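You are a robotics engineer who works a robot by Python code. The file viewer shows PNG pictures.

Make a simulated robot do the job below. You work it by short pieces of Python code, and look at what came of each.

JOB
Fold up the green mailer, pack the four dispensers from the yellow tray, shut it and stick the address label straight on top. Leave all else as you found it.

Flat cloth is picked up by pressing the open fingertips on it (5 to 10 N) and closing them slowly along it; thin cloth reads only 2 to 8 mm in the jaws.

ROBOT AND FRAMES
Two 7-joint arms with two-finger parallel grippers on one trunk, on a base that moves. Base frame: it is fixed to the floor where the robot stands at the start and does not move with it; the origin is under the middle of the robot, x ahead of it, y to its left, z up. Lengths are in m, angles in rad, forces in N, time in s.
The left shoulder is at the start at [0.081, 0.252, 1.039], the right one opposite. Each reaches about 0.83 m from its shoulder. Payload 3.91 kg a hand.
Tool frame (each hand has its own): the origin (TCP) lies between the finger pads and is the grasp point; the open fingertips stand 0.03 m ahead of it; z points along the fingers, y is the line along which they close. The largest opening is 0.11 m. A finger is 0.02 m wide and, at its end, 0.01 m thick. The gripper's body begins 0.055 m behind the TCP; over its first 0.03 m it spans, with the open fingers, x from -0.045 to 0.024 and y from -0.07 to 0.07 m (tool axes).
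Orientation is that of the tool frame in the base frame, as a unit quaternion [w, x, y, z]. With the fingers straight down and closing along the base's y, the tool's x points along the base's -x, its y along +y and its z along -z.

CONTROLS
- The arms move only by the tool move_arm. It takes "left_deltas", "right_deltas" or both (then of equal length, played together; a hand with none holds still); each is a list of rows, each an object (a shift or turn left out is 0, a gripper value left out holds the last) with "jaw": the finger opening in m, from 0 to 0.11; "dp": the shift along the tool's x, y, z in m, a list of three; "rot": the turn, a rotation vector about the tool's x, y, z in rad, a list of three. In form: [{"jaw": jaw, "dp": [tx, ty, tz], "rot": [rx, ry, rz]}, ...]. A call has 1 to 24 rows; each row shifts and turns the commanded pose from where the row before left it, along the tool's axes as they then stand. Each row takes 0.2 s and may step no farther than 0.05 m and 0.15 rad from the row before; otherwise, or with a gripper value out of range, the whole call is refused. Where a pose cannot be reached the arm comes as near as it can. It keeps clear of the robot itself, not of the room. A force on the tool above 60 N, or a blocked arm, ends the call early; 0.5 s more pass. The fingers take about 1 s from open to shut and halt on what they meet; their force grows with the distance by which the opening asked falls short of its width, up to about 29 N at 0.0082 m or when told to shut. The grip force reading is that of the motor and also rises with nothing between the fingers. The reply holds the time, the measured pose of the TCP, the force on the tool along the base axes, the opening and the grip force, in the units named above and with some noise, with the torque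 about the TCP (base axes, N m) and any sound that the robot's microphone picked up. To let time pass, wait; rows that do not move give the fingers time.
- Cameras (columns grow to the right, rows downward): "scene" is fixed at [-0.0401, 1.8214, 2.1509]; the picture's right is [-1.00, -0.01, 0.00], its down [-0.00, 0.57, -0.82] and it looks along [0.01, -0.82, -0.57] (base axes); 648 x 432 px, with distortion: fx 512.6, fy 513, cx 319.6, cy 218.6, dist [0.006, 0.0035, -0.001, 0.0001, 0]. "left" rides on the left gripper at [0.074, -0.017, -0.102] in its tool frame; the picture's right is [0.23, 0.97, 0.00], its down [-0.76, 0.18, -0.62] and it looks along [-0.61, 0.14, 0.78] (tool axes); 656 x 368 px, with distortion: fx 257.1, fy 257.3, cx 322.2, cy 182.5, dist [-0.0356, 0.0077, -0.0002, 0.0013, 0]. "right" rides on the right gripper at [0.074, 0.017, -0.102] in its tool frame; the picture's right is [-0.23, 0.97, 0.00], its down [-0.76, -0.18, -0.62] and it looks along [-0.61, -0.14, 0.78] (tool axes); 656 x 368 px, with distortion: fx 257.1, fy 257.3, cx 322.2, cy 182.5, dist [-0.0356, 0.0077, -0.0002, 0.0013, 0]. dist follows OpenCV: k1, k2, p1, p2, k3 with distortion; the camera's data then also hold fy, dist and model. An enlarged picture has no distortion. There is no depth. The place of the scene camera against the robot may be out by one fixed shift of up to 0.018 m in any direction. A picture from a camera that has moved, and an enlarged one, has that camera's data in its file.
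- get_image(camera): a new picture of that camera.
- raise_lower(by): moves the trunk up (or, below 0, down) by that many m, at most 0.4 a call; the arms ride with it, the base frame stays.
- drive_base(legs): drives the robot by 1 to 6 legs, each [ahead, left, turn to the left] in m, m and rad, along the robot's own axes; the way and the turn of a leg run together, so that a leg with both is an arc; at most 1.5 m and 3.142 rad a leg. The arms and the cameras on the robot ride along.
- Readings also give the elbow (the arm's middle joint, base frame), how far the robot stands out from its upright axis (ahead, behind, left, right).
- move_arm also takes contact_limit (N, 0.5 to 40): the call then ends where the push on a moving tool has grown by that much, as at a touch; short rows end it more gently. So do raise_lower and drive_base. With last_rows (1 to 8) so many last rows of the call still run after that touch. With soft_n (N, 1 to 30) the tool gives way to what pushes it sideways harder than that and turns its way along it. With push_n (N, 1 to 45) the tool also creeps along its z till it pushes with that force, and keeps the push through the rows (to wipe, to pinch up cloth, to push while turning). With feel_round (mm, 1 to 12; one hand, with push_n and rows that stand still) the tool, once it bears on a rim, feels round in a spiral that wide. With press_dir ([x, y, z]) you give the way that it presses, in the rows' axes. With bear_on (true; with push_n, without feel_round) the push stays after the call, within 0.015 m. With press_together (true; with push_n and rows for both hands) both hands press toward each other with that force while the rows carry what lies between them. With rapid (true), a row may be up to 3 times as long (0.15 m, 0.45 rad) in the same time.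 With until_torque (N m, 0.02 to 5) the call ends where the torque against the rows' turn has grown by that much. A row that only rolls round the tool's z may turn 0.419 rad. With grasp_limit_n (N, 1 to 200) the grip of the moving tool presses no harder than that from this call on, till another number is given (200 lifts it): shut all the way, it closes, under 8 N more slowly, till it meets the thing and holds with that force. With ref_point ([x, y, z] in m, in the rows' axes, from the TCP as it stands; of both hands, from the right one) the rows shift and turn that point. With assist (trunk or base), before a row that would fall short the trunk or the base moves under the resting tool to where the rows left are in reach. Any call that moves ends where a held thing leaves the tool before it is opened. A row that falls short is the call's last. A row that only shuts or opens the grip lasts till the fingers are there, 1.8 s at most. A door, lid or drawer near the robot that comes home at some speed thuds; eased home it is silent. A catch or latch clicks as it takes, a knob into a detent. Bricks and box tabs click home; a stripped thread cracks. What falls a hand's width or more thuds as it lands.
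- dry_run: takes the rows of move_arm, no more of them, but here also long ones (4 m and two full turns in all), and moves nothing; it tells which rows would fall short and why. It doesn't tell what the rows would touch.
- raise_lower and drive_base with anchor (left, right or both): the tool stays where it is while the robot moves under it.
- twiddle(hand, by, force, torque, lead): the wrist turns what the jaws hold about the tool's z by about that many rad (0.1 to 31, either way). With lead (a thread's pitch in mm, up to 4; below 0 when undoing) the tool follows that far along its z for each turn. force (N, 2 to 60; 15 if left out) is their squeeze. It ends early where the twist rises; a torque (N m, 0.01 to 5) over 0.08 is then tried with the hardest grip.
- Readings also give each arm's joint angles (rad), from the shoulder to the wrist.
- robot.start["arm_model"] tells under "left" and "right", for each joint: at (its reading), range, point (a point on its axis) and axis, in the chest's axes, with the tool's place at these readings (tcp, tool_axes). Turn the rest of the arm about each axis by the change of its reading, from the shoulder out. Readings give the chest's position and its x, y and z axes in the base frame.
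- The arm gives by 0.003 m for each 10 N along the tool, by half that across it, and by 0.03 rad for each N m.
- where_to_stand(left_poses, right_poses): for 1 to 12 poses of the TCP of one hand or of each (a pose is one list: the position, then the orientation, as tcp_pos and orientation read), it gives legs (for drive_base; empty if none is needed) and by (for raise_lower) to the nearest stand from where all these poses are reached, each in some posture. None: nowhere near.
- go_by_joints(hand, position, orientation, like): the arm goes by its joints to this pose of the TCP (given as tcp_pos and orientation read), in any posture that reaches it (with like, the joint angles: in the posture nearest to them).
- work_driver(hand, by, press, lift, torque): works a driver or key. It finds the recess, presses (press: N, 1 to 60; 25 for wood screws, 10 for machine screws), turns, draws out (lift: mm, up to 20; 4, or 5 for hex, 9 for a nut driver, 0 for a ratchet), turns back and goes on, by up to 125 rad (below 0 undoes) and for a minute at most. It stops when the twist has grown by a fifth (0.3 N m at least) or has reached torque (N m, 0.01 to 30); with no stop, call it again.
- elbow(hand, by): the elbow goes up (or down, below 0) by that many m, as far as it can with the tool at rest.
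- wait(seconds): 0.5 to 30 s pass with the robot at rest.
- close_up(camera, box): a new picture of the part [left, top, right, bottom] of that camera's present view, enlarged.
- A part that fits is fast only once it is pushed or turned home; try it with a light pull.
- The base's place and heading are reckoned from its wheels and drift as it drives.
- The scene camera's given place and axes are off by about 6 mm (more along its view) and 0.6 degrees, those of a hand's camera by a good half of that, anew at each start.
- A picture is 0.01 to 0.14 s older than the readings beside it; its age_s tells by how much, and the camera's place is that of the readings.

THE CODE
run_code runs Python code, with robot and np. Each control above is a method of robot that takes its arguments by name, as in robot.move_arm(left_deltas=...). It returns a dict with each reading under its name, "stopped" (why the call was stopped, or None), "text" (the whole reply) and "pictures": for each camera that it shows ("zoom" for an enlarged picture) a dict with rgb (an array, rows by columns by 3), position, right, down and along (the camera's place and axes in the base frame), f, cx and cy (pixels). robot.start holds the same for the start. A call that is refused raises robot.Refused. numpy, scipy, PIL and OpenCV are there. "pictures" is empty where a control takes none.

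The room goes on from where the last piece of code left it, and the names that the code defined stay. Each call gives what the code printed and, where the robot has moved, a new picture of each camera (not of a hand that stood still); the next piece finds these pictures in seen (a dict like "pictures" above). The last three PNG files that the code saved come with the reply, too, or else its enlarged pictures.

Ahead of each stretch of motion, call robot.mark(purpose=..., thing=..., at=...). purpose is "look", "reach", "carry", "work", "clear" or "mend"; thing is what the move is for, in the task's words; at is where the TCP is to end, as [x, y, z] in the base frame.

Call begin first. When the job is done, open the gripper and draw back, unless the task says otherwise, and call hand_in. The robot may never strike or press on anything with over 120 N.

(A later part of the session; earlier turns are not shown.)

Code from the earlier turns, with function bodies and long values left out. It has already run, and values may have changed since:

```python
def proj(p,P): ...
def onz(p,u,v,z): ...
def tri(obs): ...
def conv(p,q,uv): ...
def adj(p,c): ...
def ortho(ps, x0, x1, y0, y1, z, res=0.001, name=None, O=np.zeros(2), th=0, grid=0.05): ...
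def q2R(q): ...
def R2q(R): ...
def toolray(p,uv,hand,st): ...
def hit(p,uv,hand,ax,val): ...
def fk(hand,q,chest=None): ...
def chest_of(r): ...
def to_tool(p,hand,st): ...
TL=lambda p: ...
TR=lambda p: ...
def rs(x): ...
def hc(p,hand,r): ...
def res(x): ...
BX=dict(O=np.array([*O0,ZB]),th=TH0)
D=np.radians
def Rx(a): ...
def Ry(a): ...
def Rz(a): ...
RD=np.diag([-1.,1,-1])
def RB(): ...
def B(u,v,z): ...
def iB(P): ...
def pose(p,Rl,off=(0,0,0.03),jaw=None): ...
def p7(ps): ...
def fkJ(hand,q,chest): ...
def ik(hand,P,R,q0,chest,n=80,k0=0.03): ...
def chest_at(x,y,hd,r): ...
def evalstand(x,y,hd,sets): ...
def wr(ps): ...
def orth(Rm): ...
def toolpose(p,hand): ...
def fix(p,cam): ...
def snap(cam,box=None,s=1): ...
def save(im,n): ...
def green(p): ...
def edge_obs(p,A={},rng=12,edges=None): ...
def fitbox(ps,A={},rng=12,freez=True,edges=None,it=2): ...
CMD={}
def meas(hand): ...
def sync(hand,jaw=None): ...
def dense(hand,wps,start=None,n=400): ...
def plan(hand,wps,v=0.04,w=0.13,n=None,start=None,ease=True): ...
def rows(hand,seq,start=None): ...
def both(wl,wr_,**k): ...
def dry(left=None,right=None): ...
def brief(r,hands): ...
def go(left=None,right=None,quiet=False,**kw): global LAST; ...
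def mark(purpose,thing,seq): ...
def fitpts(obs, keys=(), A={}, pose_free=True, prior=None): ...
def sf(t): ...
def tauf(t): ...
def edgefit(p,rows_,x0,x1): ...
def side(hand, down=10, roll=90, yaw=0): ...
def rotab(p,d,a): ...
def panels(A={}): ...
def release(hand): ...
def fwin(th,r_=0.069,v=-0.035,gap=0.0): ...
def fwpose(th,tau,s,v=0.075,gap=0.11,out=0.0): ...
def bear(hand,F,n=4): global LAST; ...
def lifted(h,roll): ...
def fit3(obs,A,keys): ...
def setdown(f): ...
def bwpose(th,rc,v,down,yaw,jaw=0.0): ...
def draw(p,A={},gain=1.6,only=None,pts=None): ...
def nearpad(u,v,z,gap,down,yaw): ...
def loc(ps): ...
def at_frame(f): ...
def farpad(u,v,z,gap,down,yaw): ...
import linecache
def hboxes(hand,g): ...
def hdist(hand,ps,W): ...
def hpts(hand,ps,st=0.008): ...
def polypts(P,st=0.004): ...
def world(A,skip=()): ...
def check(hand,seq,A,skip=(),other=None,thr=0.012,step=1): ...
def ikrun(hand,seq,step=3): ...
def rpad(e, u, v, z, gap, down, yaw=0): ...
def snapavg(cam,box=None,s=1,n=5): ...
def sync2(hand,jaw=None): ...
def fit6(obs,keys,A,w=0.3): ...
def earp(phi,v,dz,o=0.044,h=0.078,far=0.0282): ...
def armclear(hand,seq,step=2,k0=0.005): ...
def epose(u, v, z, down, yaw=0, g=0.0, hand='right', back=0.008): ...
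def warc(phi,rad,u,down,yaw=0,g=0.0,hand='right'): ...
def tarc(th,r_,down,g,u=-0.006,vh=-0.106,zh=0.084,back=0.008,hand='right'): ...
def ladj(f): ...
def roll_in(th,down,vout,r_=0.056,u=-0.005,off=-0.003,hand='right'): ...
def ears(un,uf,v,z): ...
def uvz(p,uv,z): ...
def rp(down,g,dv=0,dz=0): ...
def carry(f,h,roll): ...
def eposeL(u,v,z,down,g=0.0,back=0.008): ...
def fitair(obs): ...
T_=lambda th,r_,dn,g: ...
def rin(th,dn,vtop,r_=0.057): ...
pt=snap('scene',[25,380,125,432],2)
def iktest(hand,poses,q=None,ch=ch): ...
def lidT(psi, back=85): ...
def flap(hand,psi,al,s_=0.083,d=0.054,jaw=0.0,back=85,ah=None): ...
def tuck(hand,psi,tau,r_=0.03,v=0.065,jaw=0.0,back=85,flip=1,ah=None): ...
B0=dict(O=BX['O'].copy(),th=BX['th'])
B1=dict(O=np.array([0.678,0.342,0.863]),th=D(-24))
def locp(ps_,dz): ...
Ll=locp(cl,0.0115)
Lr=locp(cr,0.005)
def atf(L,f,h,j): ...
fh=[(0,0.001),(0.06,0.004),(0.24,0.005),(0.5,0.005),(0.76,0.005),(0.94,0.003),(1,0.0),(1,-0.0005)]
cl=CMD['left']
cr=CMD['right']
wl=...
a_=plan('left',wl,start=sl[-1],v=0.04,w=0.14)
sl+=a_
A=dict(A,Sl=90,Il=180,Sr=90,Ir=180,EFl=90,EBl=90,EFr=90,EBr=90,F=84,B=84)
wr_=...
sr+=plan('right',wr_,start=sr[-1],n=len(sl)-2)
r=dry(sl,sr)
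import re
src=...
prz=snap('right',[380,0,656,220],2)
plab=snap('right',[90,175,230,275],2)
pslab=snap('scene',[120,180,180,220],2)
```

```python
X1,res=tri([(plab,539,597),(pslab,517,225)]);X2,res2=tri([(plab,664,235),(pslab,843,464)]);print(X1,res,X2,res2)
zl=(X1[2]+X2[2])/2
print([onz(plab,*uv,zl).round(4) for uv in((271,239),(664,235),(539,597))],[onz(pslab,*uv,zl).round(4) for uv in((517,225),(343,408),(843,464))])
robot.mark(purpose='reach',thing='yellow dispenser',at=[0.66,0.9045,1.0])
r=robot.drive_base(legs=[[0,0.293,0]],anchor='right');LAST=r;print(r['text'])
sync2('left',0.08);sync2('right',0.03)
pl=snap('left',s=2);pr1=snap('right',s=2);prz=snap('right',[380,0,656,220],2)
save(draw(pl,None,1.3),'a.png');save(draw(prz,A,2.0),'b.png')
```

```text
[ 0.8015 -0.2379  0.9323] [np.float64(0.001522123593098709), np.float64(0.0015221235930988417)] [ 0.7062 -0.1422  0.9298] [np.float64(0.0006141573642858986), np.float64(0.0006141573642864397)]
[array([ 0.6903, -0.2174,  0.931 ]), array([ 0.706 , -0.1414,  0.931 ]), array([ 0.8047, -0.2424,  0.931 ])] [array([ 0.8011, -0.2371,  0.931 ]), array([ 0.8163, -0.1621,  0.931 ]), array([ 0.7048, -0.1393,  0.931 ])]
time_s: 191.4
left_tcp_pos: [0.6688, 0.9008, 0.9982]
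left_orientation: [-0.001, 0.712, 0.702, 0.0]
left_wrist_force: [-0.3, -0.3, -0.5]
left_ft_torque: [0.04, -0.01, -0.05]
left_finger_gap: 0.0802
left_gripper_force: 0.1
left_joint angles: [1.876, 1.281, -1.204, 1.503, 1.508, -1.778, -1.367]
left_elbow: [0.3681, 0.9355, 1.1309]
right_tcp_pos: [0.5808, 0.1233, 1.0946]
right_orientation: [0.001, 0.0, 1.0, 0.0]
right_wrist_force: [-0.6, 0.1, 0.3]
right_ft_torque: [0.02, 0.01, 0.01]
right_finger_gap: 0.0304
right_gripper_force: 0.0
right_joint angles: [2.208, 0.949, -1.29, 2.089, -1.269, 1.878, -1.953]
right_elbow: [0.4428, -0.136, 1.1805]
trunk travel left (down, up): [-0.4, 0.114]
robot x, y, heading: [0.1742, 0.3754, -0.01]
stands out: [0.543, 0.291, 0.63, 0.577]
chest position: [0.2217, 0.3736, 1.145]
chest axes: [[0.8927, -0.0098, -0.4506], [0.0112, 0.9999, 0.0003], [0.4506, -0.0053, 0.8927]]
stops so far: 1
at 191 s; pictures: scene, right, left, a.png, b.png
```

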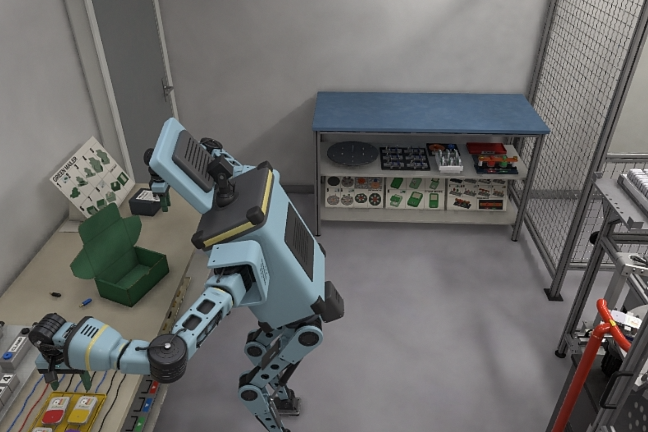

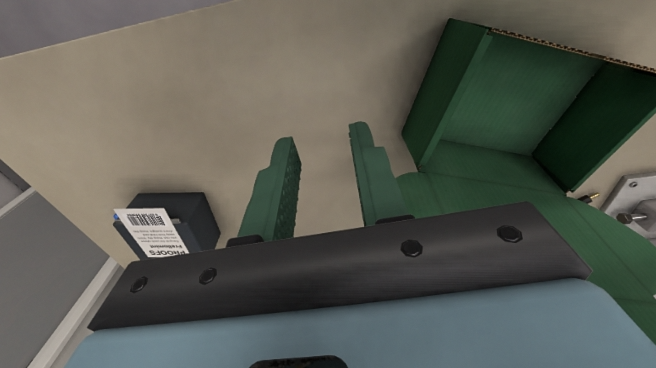

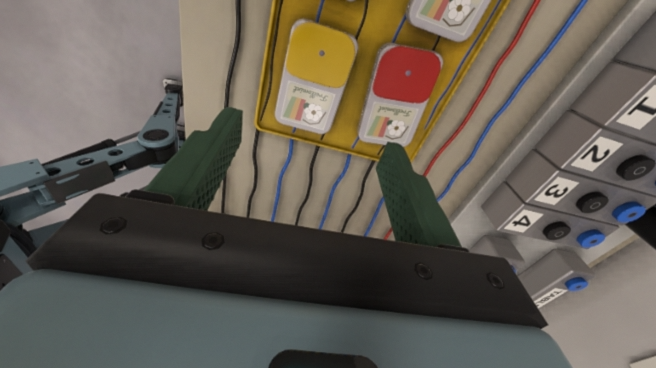

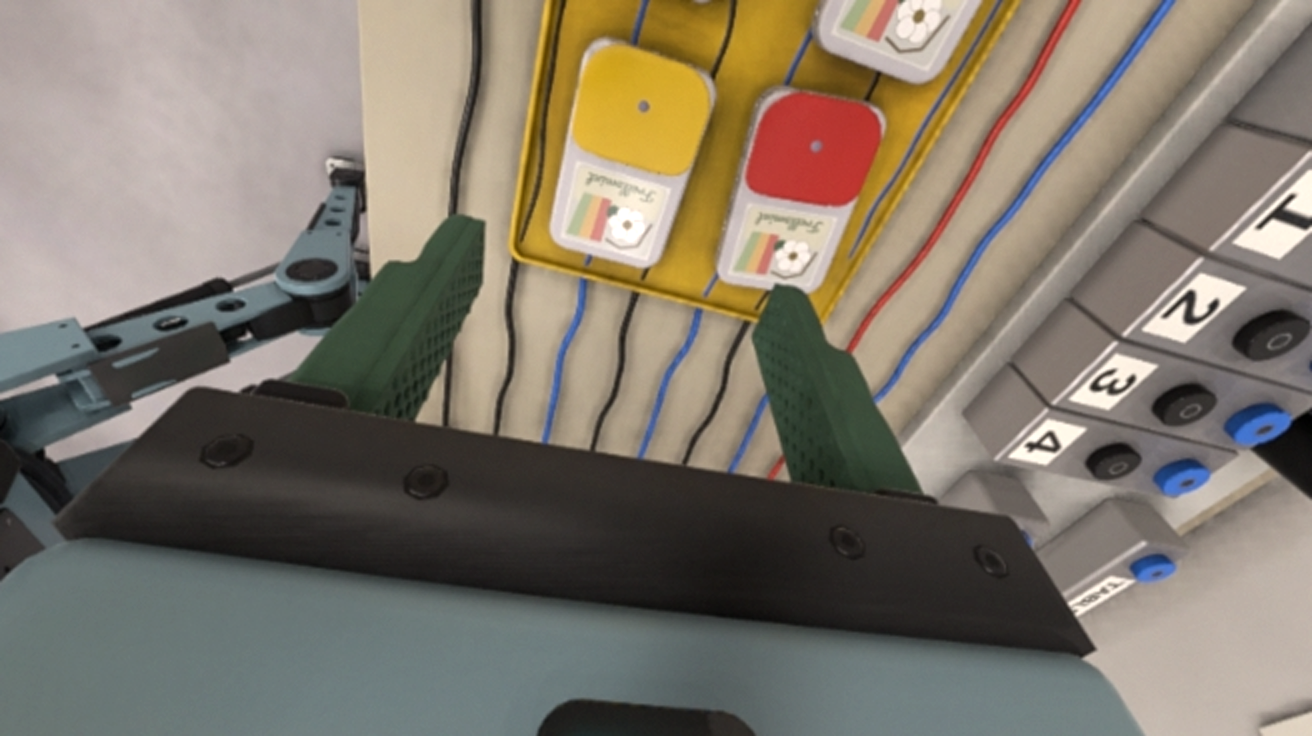

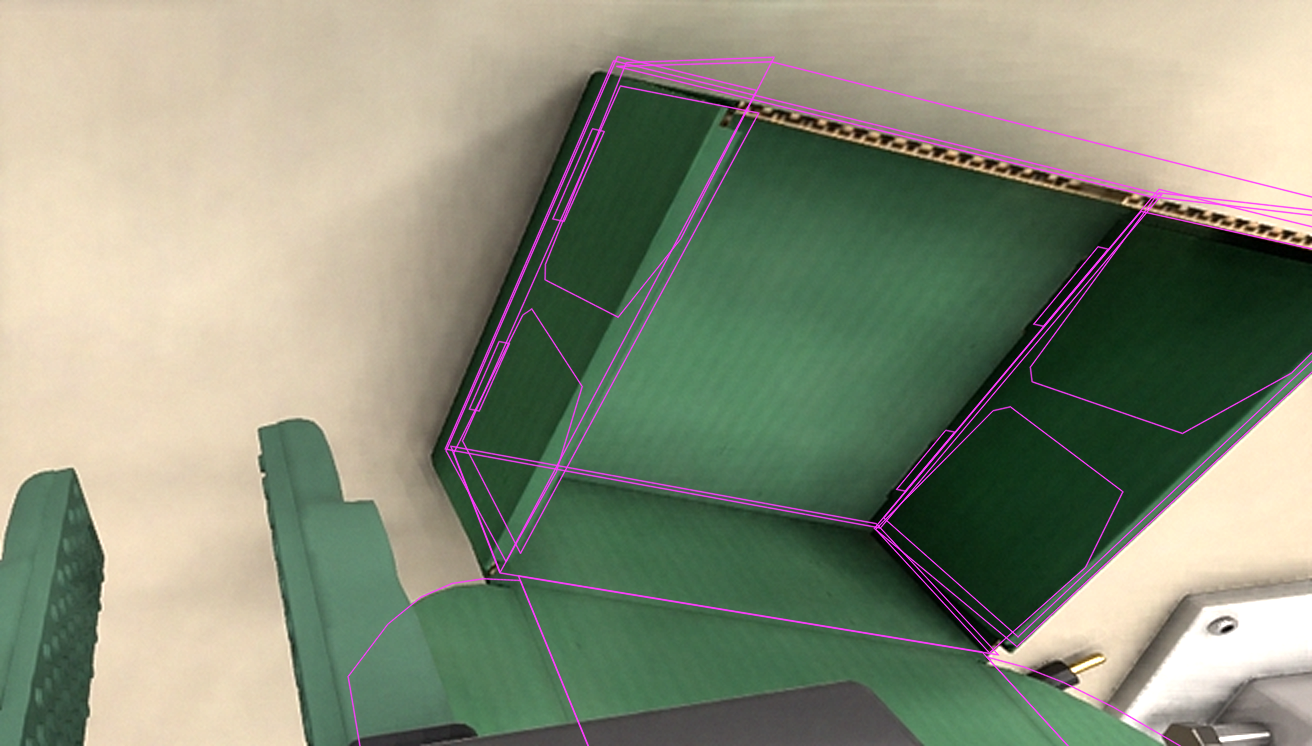

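```python
print(tri([(pl,643,106),(pt,687,572)]),tri([(pl,816,146),(pt,353,577)]))
ptn=snap('scene',[25,380,125,432],2)
plz=snap('left',[240,0,520,170],2)
o1=ortho([plz],0.60,0.82,0.83,1.02,0.878,res=0.00025,grid=0.02);save(o1,'a.png')
o2=ortho([ptn],0.60,0.82,0.83,1.02,0.878,res=0.00025,grid=0.02);save(o2,'b.png')
save(draw(plz,None,1.2),'c.png')
```

```text
(array([0.6653, 0.9274, 0.8762]), [np.float64(0.00037375115915752496), np.float64(0.00037375115915743817)]) (array([0.7387, 0.9282, 0.8759]), [np.float64(0.0005004733734264574), np.float64(0.0005004733734263345)])
at 191 s; pictures: a.png, b.png, c.png
```

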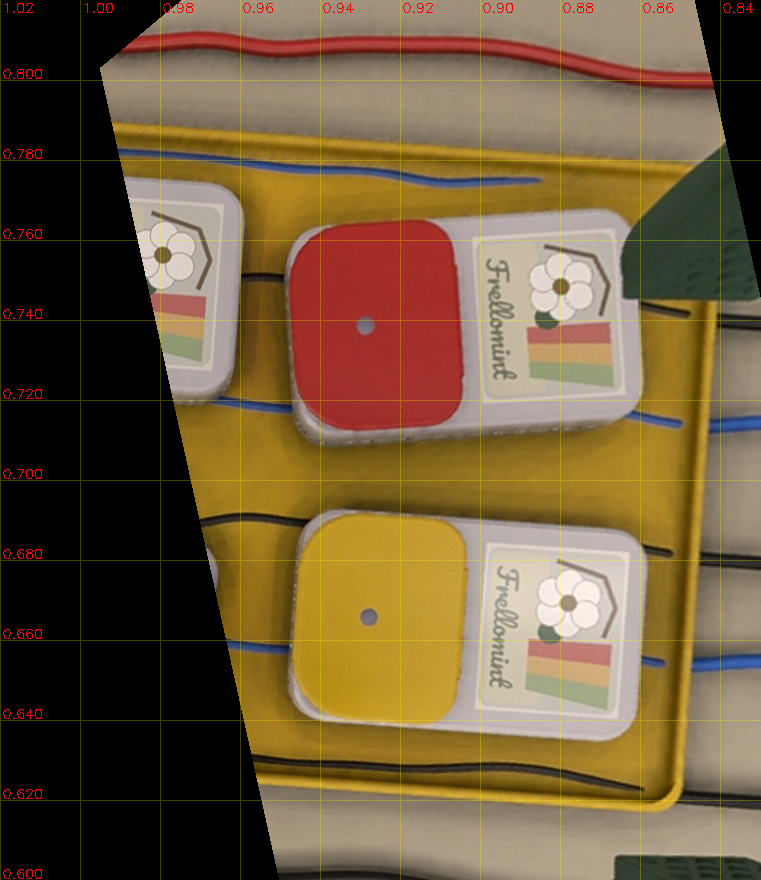

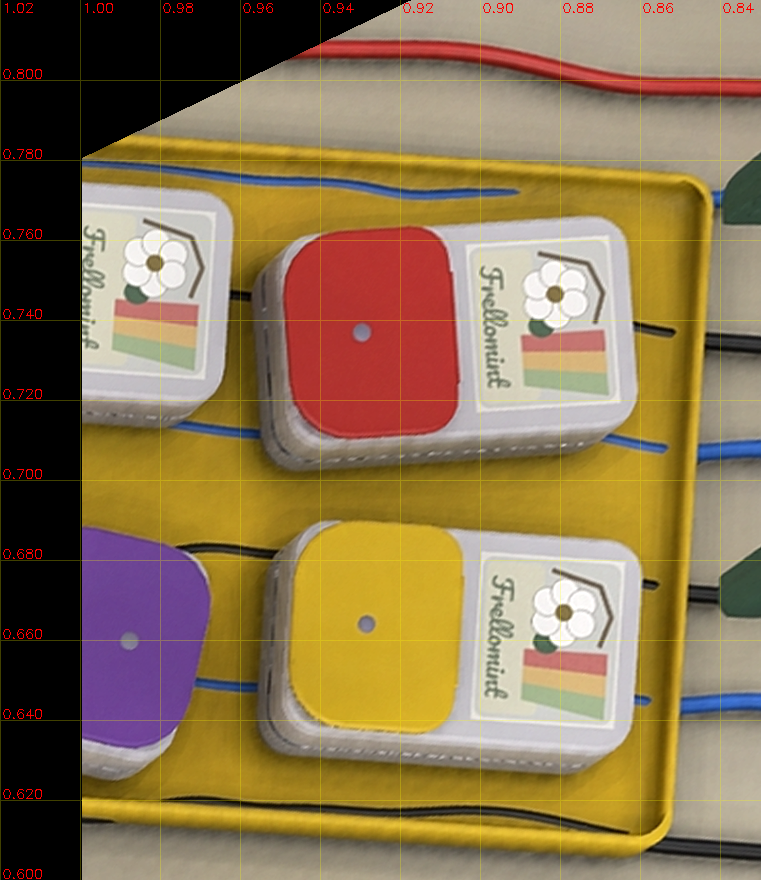

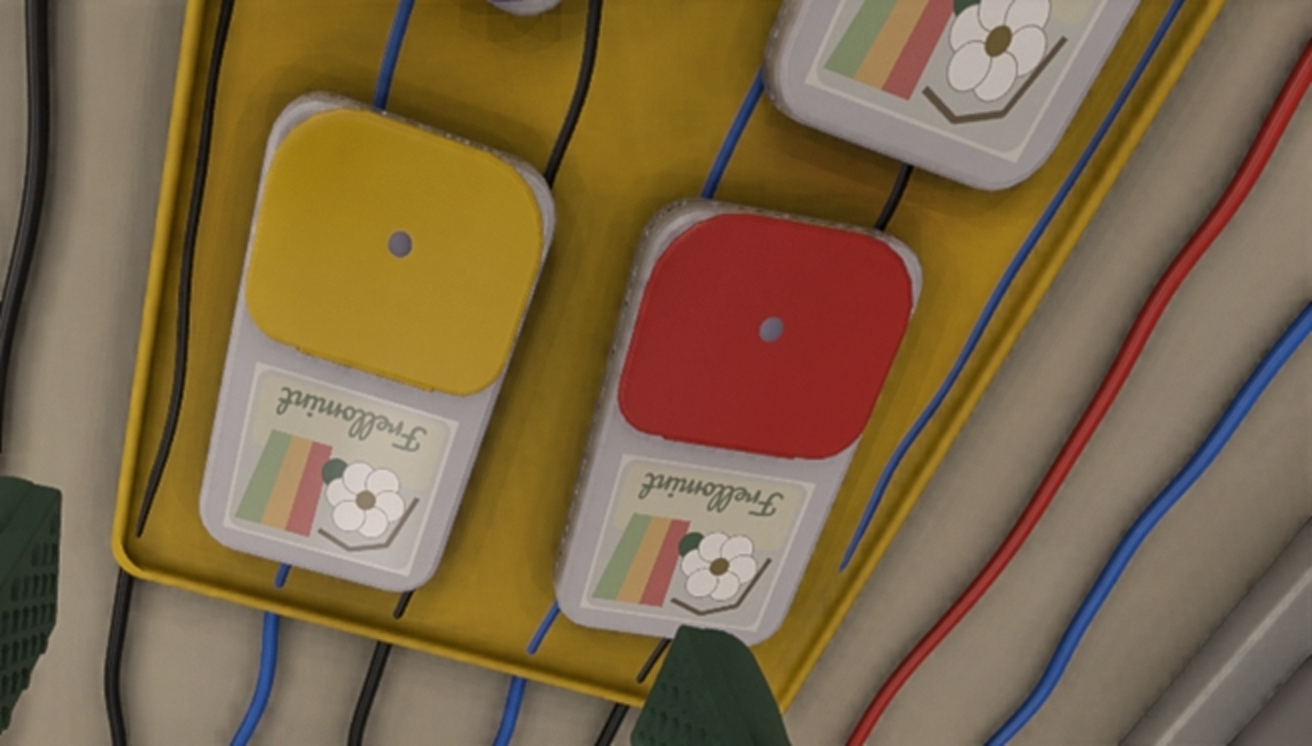

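```python
def wpose(x,y,ztip,yaw,j):return (np.array([x,y,ztip+0.03]),Rz(yaw)@RD,j)
def grab(x,y,yaw,name):
    s=plan('left',[wpose(x,y,0.91,yaw,0.062),wpose(x,y,0.886,yaw,0.062)],v=0.03)
    s2=[wpose(x,y,0.876,yaw,0.062),wpose(x,y,0.8668,yaw,0.062)]
    mark('reach',name,s2);go(s,quiet=True);r=go(s2,contact_limit=6,quiet=True)
    if r['stopped']:return r
    return go([wpose(x,y,0.8668,yaw,0.048)]*2)
r=grab(0.6635,0.903,-94,'yellow dispenser')
pl=snap('left',s=2);save(draw(pl,None,1.3),'a.png')
```

```text
left tcp(box) [-0.2396  0.5043  0.0363] F(box) [0.2 0.3 0.5] T [0.02, 0.01, 0.0] gap 0.0533 grip 17.1 q [1.674, 1.299, -1.253, 1.518, 1.477, -1.534, -1.426] elb [0.3563, 0.9392, 1.105]
t 194.4 stopped: None ["left joints allow a turn about the tool's z of: [1.571, -4.363]", 'stops so far: 1'] chest [0.2214, 0.3743, 1.1459]
left meas-cmd (box mm) [ 2.4 -0.6  2.9] rot deg [ 0.01  0.11 -0.25]
at 194 s; pictures: scene, left, a.png
```

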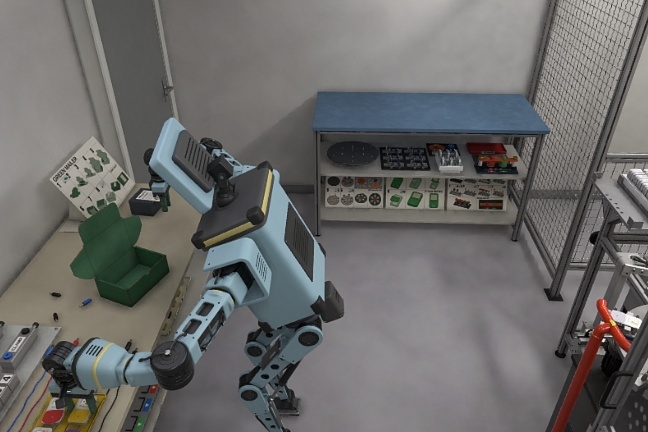

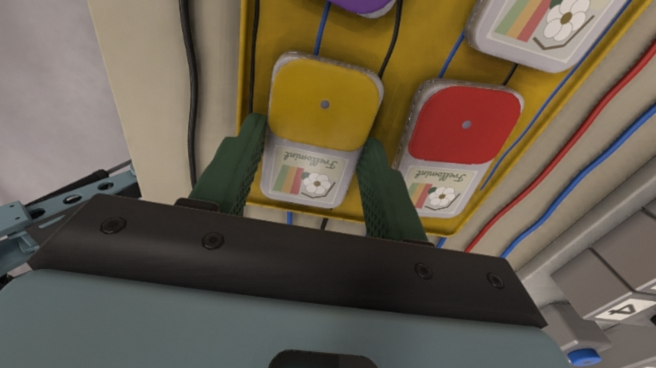

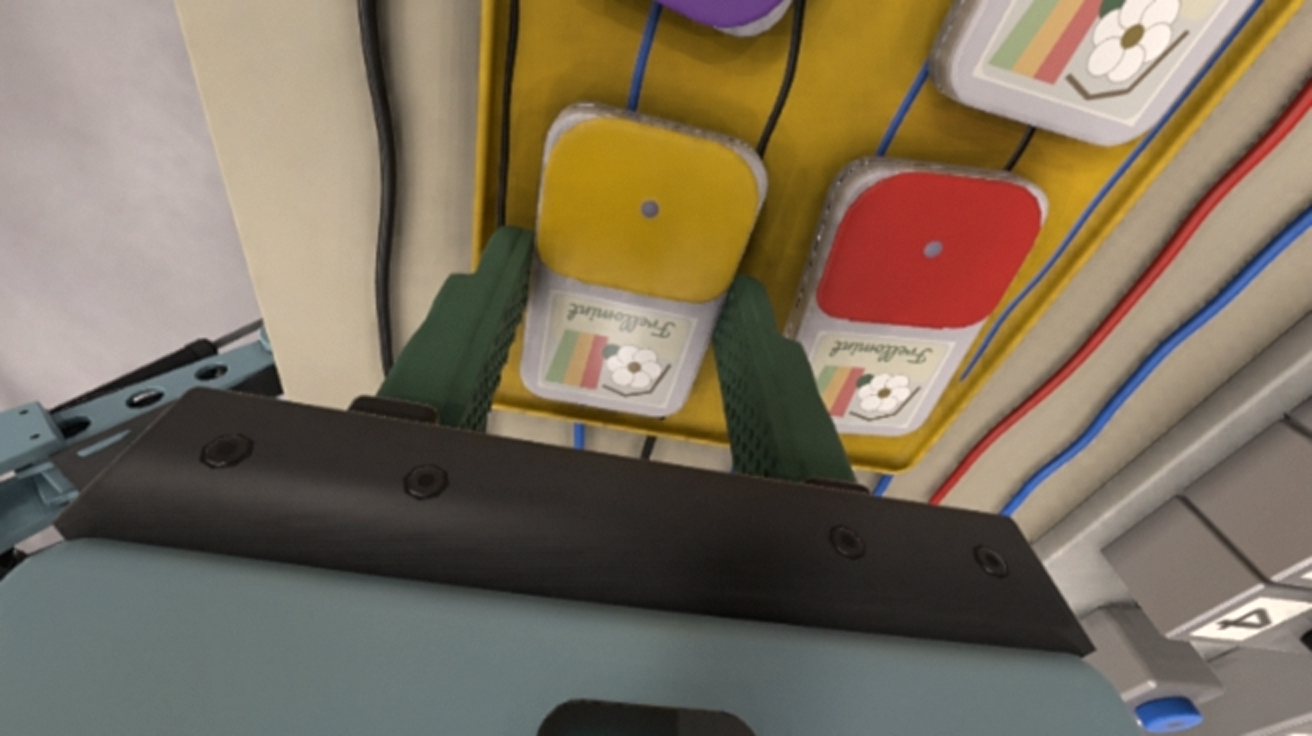

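```python
c=CMD['left'];CMD['left']=(c[0]+[0.0015,-0.001,0.0025],c[1],c[2]);ZG=CMD['left'][0][2]-0.03;print(ZG)
def to_box(v,zh=0.10):
    c=CMD['left'];x,y=c[0][:2];yaw0=np.degrees(np.arctan2(-c[1][1,0],-c[1][0,0]));thd=np.degrees(BX['th']);j=c[2]
    wp=[wpose(x,y-0.005,0.915,yaw0,j),wpose((x+0.68)/2,y-0.10,0.98,yaw0+0.2*(thd-yaw0),j),pose((-0.03,v+0.14,0.13),Rz(-12)@RD,jaw=j),pose((0.004,v+0.025,0.122),RD,jaw=j),pose((0.006,v,zh),RD,jaw=j)]
    return plan('left',wp,v=0.045,w=0.13)
s=to_box(-0.036);print(len(s));check('left',s[-9:],dict(A,F=89,B=85),step=2);dry(s)
mark('carry','yellow dispenser',[pose((0.006,-0.036,0.006),RD)]);r=go(s)
A=dict(A,F=89,B=85)
pl=snap('left',s=2);prz=snap('right',[380,0,656,220],2);ps=snap('scene',[70,190,190,320],2)
save(draw(pl,A,1.8),'a.png');save(draw(prz,A,2.0),'b.png')
```

```text
0.8693
16
0 tip [-0.111  0.268  0.127] g 0.048 ztab 130 []
2 tip [-0.07   0.188  0.129] g 0.048 ztab 132 []
4 tip [-0.031  0.107  0.13 ] g 0.048 ztab 132 []
6 tip [-0.003  0.021  0.126] g 0.048 ztab 129 []
8 tip [ 0.006 -0.036  0.1  ] g 0.048 ztab 103 []
DRY every row is in reach
left tcp(box) [ 0.0015 -0.0388  0.1285] F(box) [0.4 0.3 0.3] T [0.0, 0.01, 0.03] gap 0.0533 grip 17.4 q [2.047, 0.017, -1.438, 1.379, 1.555, -1.703, 0.958] elb [0.5751, 0.5988, 1.1416]
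t 198.1 stopped: None ["left joints allow a turn about the tool's z of: [3.84, -2.094]", 'stops so far: 1'] chest [0.2225, 0.3753, 1.1441]
left meas-cmd (box mm) [-3.2 -2.1 -2.1] rot deg [0.   0.2  0.16]
at 198 s; pictures: scene, left, a.png, b.png
```

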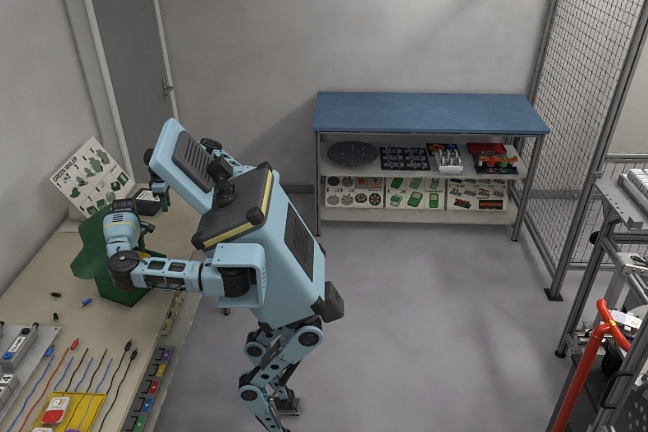

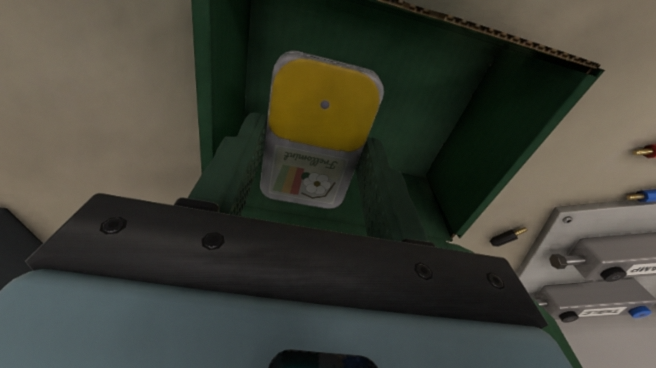

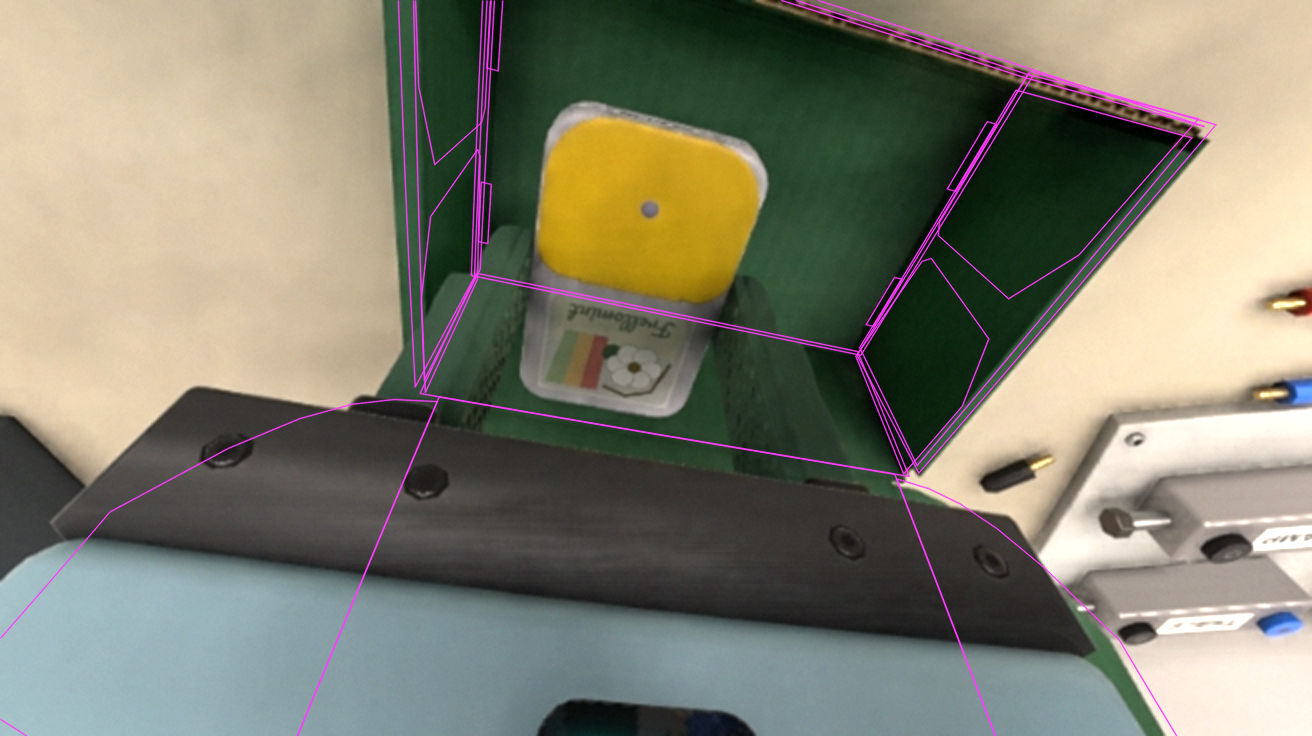

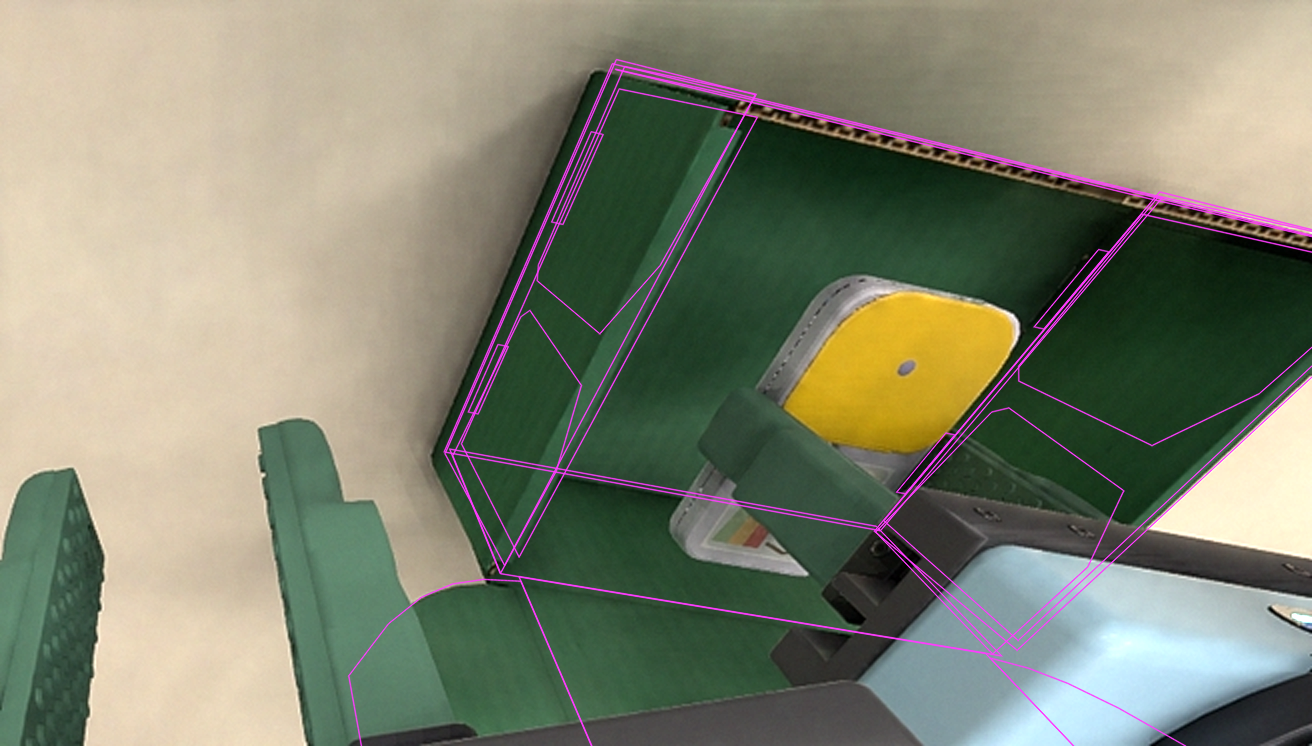

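```python
sync2('left',0.048)
def place(v,z,name):
    j=CMD['left'][2]
    s=plan('left',[pose((0.006,v,z+0.012),RD,jaw=j)],v=0.032)+[pose((0.006,v,z+0.003),RD,jaw=j),pose((0.006,v,z),RD,jaw=j),pose((0.006,v,z),RD,jaw=j)]
    mark('carry',name,s);return go(s)
def back_to(x,y,yaw,name,zh=0.93):
    c=CMD['left'];pb=iB(c[0]);thd=np.degrees(BX['th'])
    s=[(c[0],c[1],0.0605),(c[0]+[0,0,0.003],c[1],0.0605)]
    wp=[pose((pb[0],pb[1],0.06),RD,jaw=0.0605),pose((pb[0]-0.004,pb[1]+0.03,0.112),RD,jaw=0.0605),pose((-0.035,pb[1]+0.15,0.125),Rz(-12)@RD,jaw=0.0605),wpose((x+0.68)/2,y-0.11,0.975,yaw+0.2*(thd-yaw),0.0605),wpose(x,y,zh,yaw,0.064)]
    s+=plan('left',wp,start=s[-1],v=0.045,w=0.13)
    mark('reach',name,[wpose(x,y,0.868,yaw,0)]);return go(s)
r=place(-0.036,0.006,'yellow dispenser')
r=back_to(0.7395,0.904,-86.7,'red dispenser');sync2('left',0.064)
plz=snap('left',[200,0,520,200],2);prz=snap('right',[380,0,656,220],2)
o1=ortho([plz],0.62,0.82,0.83,1.02,0.876,res=0.00025,grid=0.02);save(o1,'a.png');save(draw(prz,None,2.0),'b.png')
```

```text
left tcp(box) [ 0.0094 -0.0337  0.0353] F(box) [0.3 0.3 0.1] T [0.01, -0.03, 0.01] gap 0.0533 grip 16.9 q [1.913, 0.023, -1.541, 1.354, 1.436, -1.567, 0.925] elb [0.5709, 0.603, 1.0939]
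t 199.8 stopped: None ["left joints allow a turn about the tool's z of: [3.84, -2.094]", 'stops so far: 1'] chest [0.2225, 0.3751, 1.1439]
left meas-cmd (box mm) [2.9 3.3 0.1] rot deg [ 0.1  -0.25  0.25]
left tcp(box) [-0.1669  0.5405  0.0964] F(box) [-0.6  0.5 -0.5] T [-0.02, 0.01, 0.01] gap 0.0645 grip 0.1 q [1.936, 1.038, -1.367, 1.108, 1.477, -1.651, -1.445] elb [0.4364, 0.8952, 1.1272]
t 204.3 stopped: None ["left joints allow a turn about the tool's z of: [1.571, -4.363]", 'stops so far: 1'] chest [0.2202, 0.3743, 1.1493]
left meas-cmd (box mm) [ 7.2  2.7 -1.4] rot deg [-0.13 -0.22 -0.37]
at 204 s; pictures: scene, left, a.png, b.png
```

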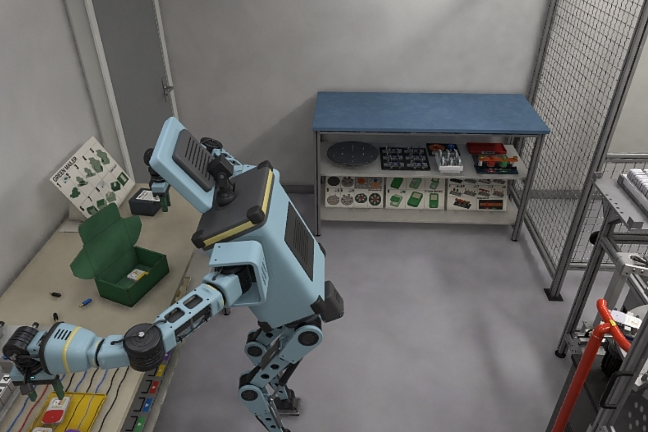

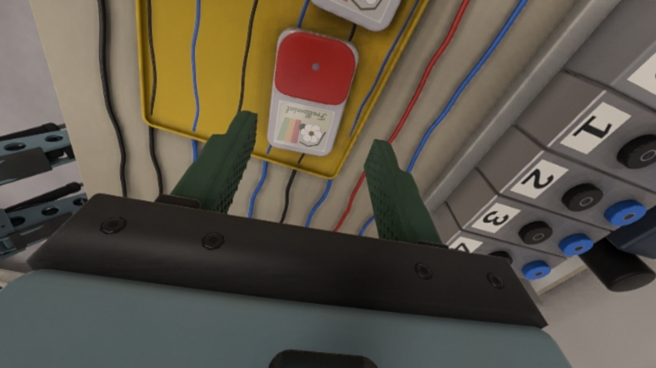

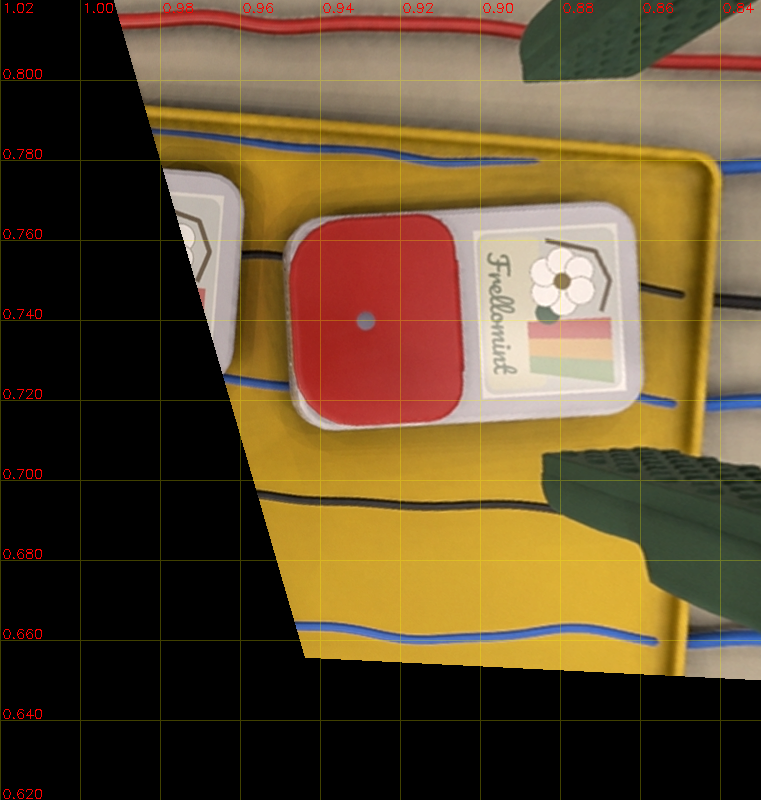

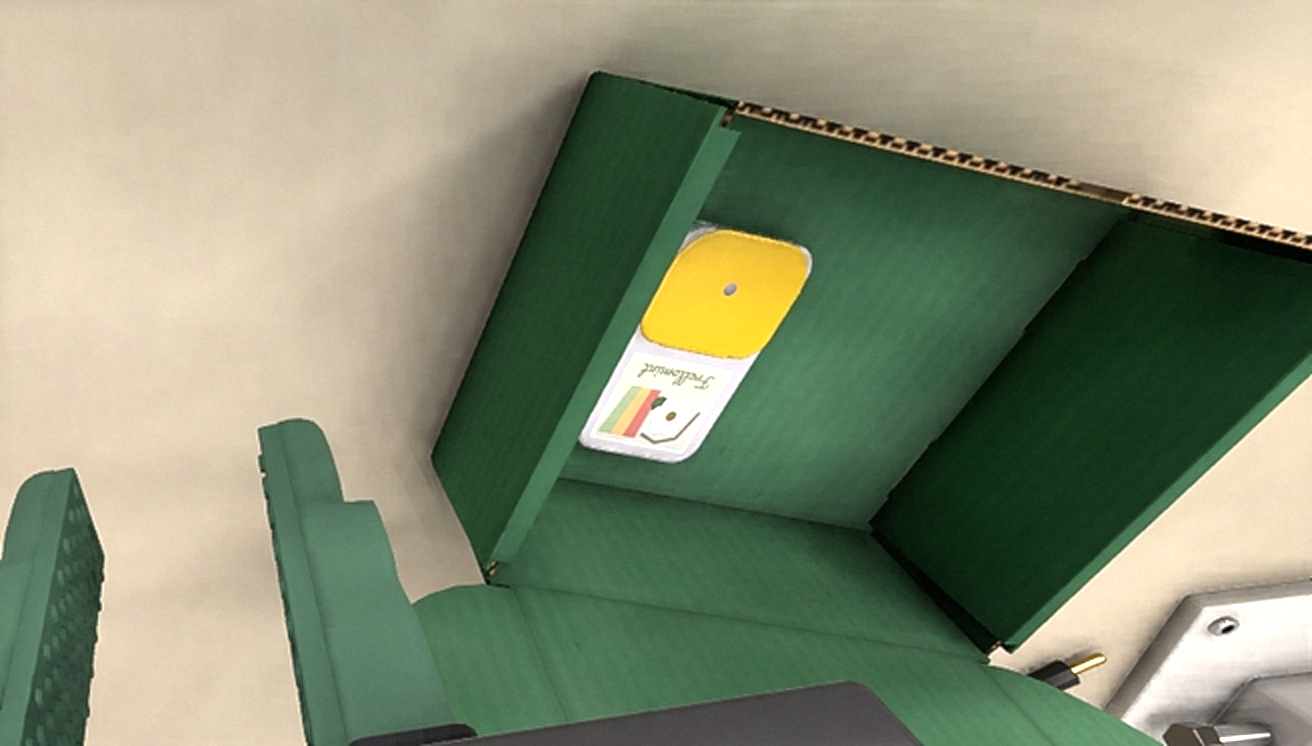

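```python
def grab(x,y,yaw,name,zg=0.868):
    s=plan('left',[wpose(x,y,0.905,yaw,0.064),wpose(x,y,0.885,yaw,0.064)],v=0.025)
    mark('reach',name,[wpose(x,y,zg,yaw,0)]);go(s,quiet=True);b=CMD['left'][0].copy();sync2('left',0.064);print('drift mm',((CMD['left'][0]-b)*1000).round(1))
    s2=[wpose(x,y,0.8795,yaw,0.064),wpose(x,y,zg,yaw,0.064)]
    r=go(s2,contact_limit=6,quiet=True)
    if r['stopped']:return r
    r=go([wpose(x,y,zg,yaw,0.048)]*2);print('tcp',r['left_tcp_pos']);return r
r=grab(0.7405,0.904,-87.2,'red dispenser')
pl=snap('left',s=2);save(draw(pl,None,1.3),'a.png')
```

```text
drift mm [-1.5 -0.3 -0.5]
left tcp(box) [-0.1747  0.5389  0.036 ] F(box) [ 0.3 -0.3  0.1] T [0.01, -0.01, 0.01] gap 0.0532 grip 17.5 q [1.845, 1.059, -1.419, 1.127, 1.494, -1.515, -1.445] elb [0.4297, 0.8988, 1.1083]
t 207.4 stopped: None ["left joints allow a turn about the tool's z of: [1.571, -4.363]", 'stops so far: 1'] chest [0.2204, 0.3743, 1.149]
left meas-cmd (box mm) [-1.9  1.5  0.3] rot deg [ 0.07 -0.12  0.07]
tcp [0.7376, 0.9054, 0.899]
at 207 s; pictures: scene, left, a.png
```

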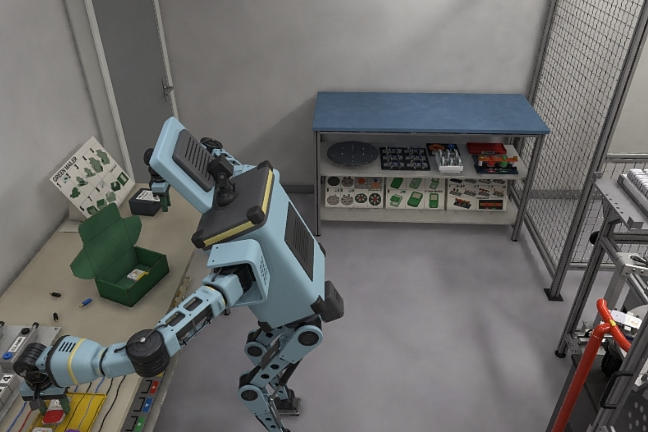

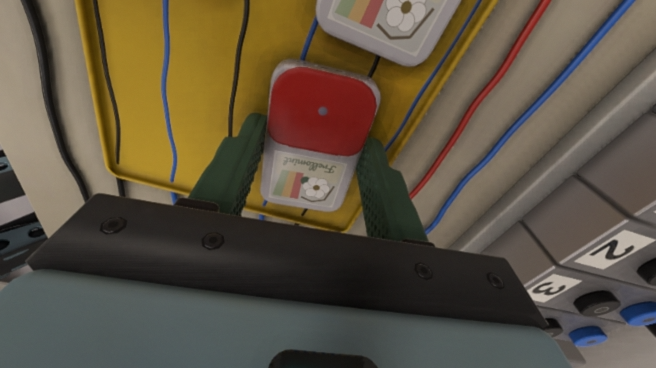

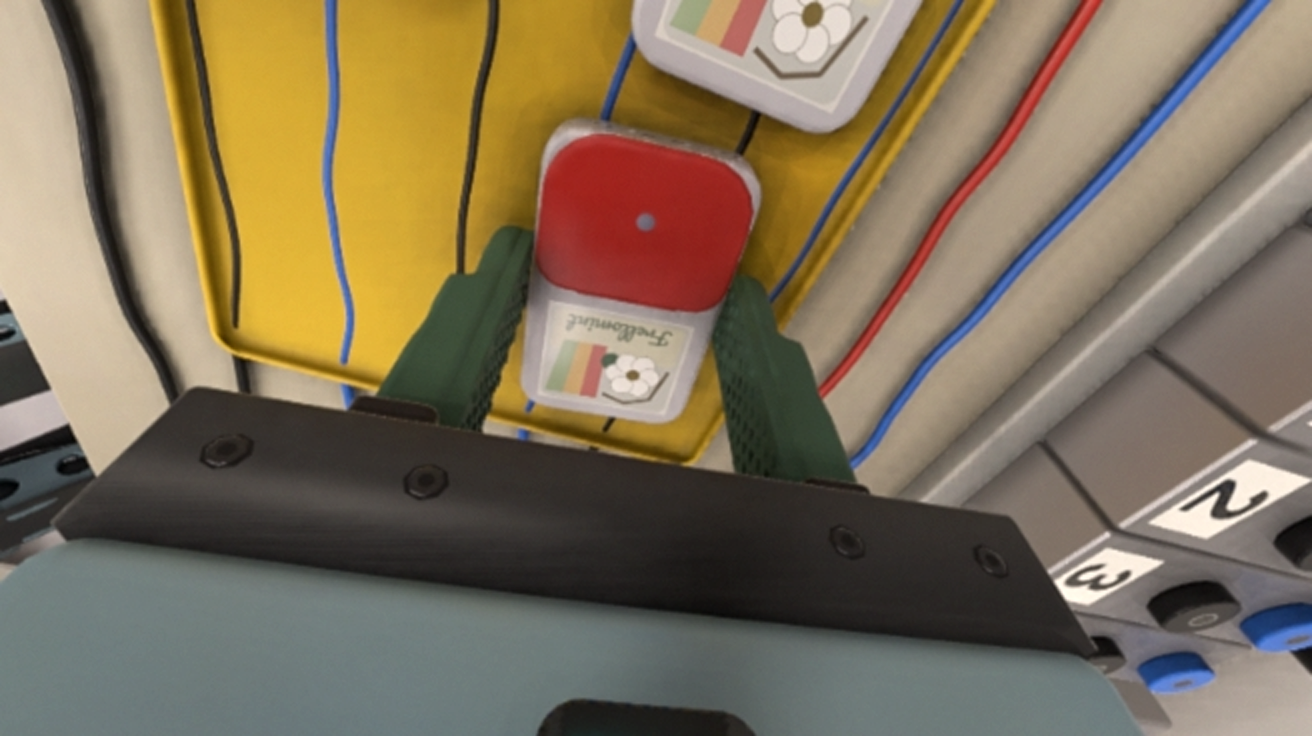

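```python
def pack(v,z,name):
    s=to_box(v,0.085)[:-1];j=CMD['left'][2]
    s+=plan('left',[pose((0.006,v,0.06),RD,jaw=j),pose((0.006,v,z+0.012),RD,jaw=j)],start=s[-1],v=0.032)[0:]+[pose((0.006,v,z+0.003),RD,jaw=j),pose((0.006,v,z),RD,jaw=j),pose((0.006,v,z),RD,jaw=j)]
    return s
def pack(v,z,name):
    c=CMD['left'];x,y=c[0][:2];yaw0=np.degrees(np.arctan2(-c[1][1,0],-c[1][0,0]));thd=np.degrees(BX['th']);j=c[2]
    wp=[wpose(x,y-0.002,0.915,yaw0,j),wpose((x+0.68)/2,y-0.10,0.98,yaw0+0.2*(thd-yaw0),j),pose((-0.03,v+0.14,0.13),Rz(-12)@RD,jaw=j),pose((0.004,v+0.02,0.12),RD,jaw=j),pose((0.006,v,0.075),RD,jaw=j),pose((0.006,v,z+0.014),RD,jaw=j)]
    s=plan('left',wp,v=0.043,w=0.13)+[pose((0.006,v,z+0.004),RD,jaw=j),pose((0.006,v,z),RD,jaw=j),pose((0.006,v,z),RD,jaw=j)]
    mark('carry',name,s);return go(s)
r=pack(0.04,0.0055,'red dispenser')
if not r['stopped']:
    r=back_to(0.666,1.012,-100,'purple dispenser',0.945);sync2('left',0.064)
    plz=snap('left',[200,0,560,200],2);prz=snap('right',[380,0,656,220],2)
    o1=ortho([plz],0.61,0.81,0.93,1.12,0.876,res=0.00025,grid=0.02);save(o1,'a.png');save(draw(prz,None,2.0),'b.png')
```

```text
left tcp(box) [0.0051 0.0421 0.0348] F(box) [ 0.3 -0.1  0.3] T [-0.02, -0.01, 0.02] gap 0.0532 grip 17.3 q [1.897, 0.199, -1.525, 1.426, 1.433, -1.569, 0.819] elb [0.5685, 0.6607, 1.0943]
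t 211.6 stopped: None ["left joints allow a turn about the tool's z of: [3.84, -2.269]", 'stops so far: 1'] chest [0.2197, 0.3737, 1.1465]
left meas-cmd (box mm) [-0.   4.5  0.2] rot deg [-0.01  0.01  0.14]
left tcp(box) [-0.2891  0.6107  0.1152] F(box) [ 0.4  0.8 -0.7] T [-0.01, 0.02, -0.02] gap 0.0643 grip 0.0 q [2.009, 1.288, -1.407, 1.112, 1.504, -1.688, -1.915] elb [0.3681, 0.9344, 1.1358]
t 216.5 stopped: None ["left joints allow a turn about the tool's z of: [1.047, -4.887]", 'stops so far: 1'] chest [0.222, 0.3737, 1.1438]
left meas-cmd (box mm) [-3.   3.9  2.6] rot deg [-0.13  0.07 -0.05]
at 217 s; pictures: scene, left, a.png, b.png
```

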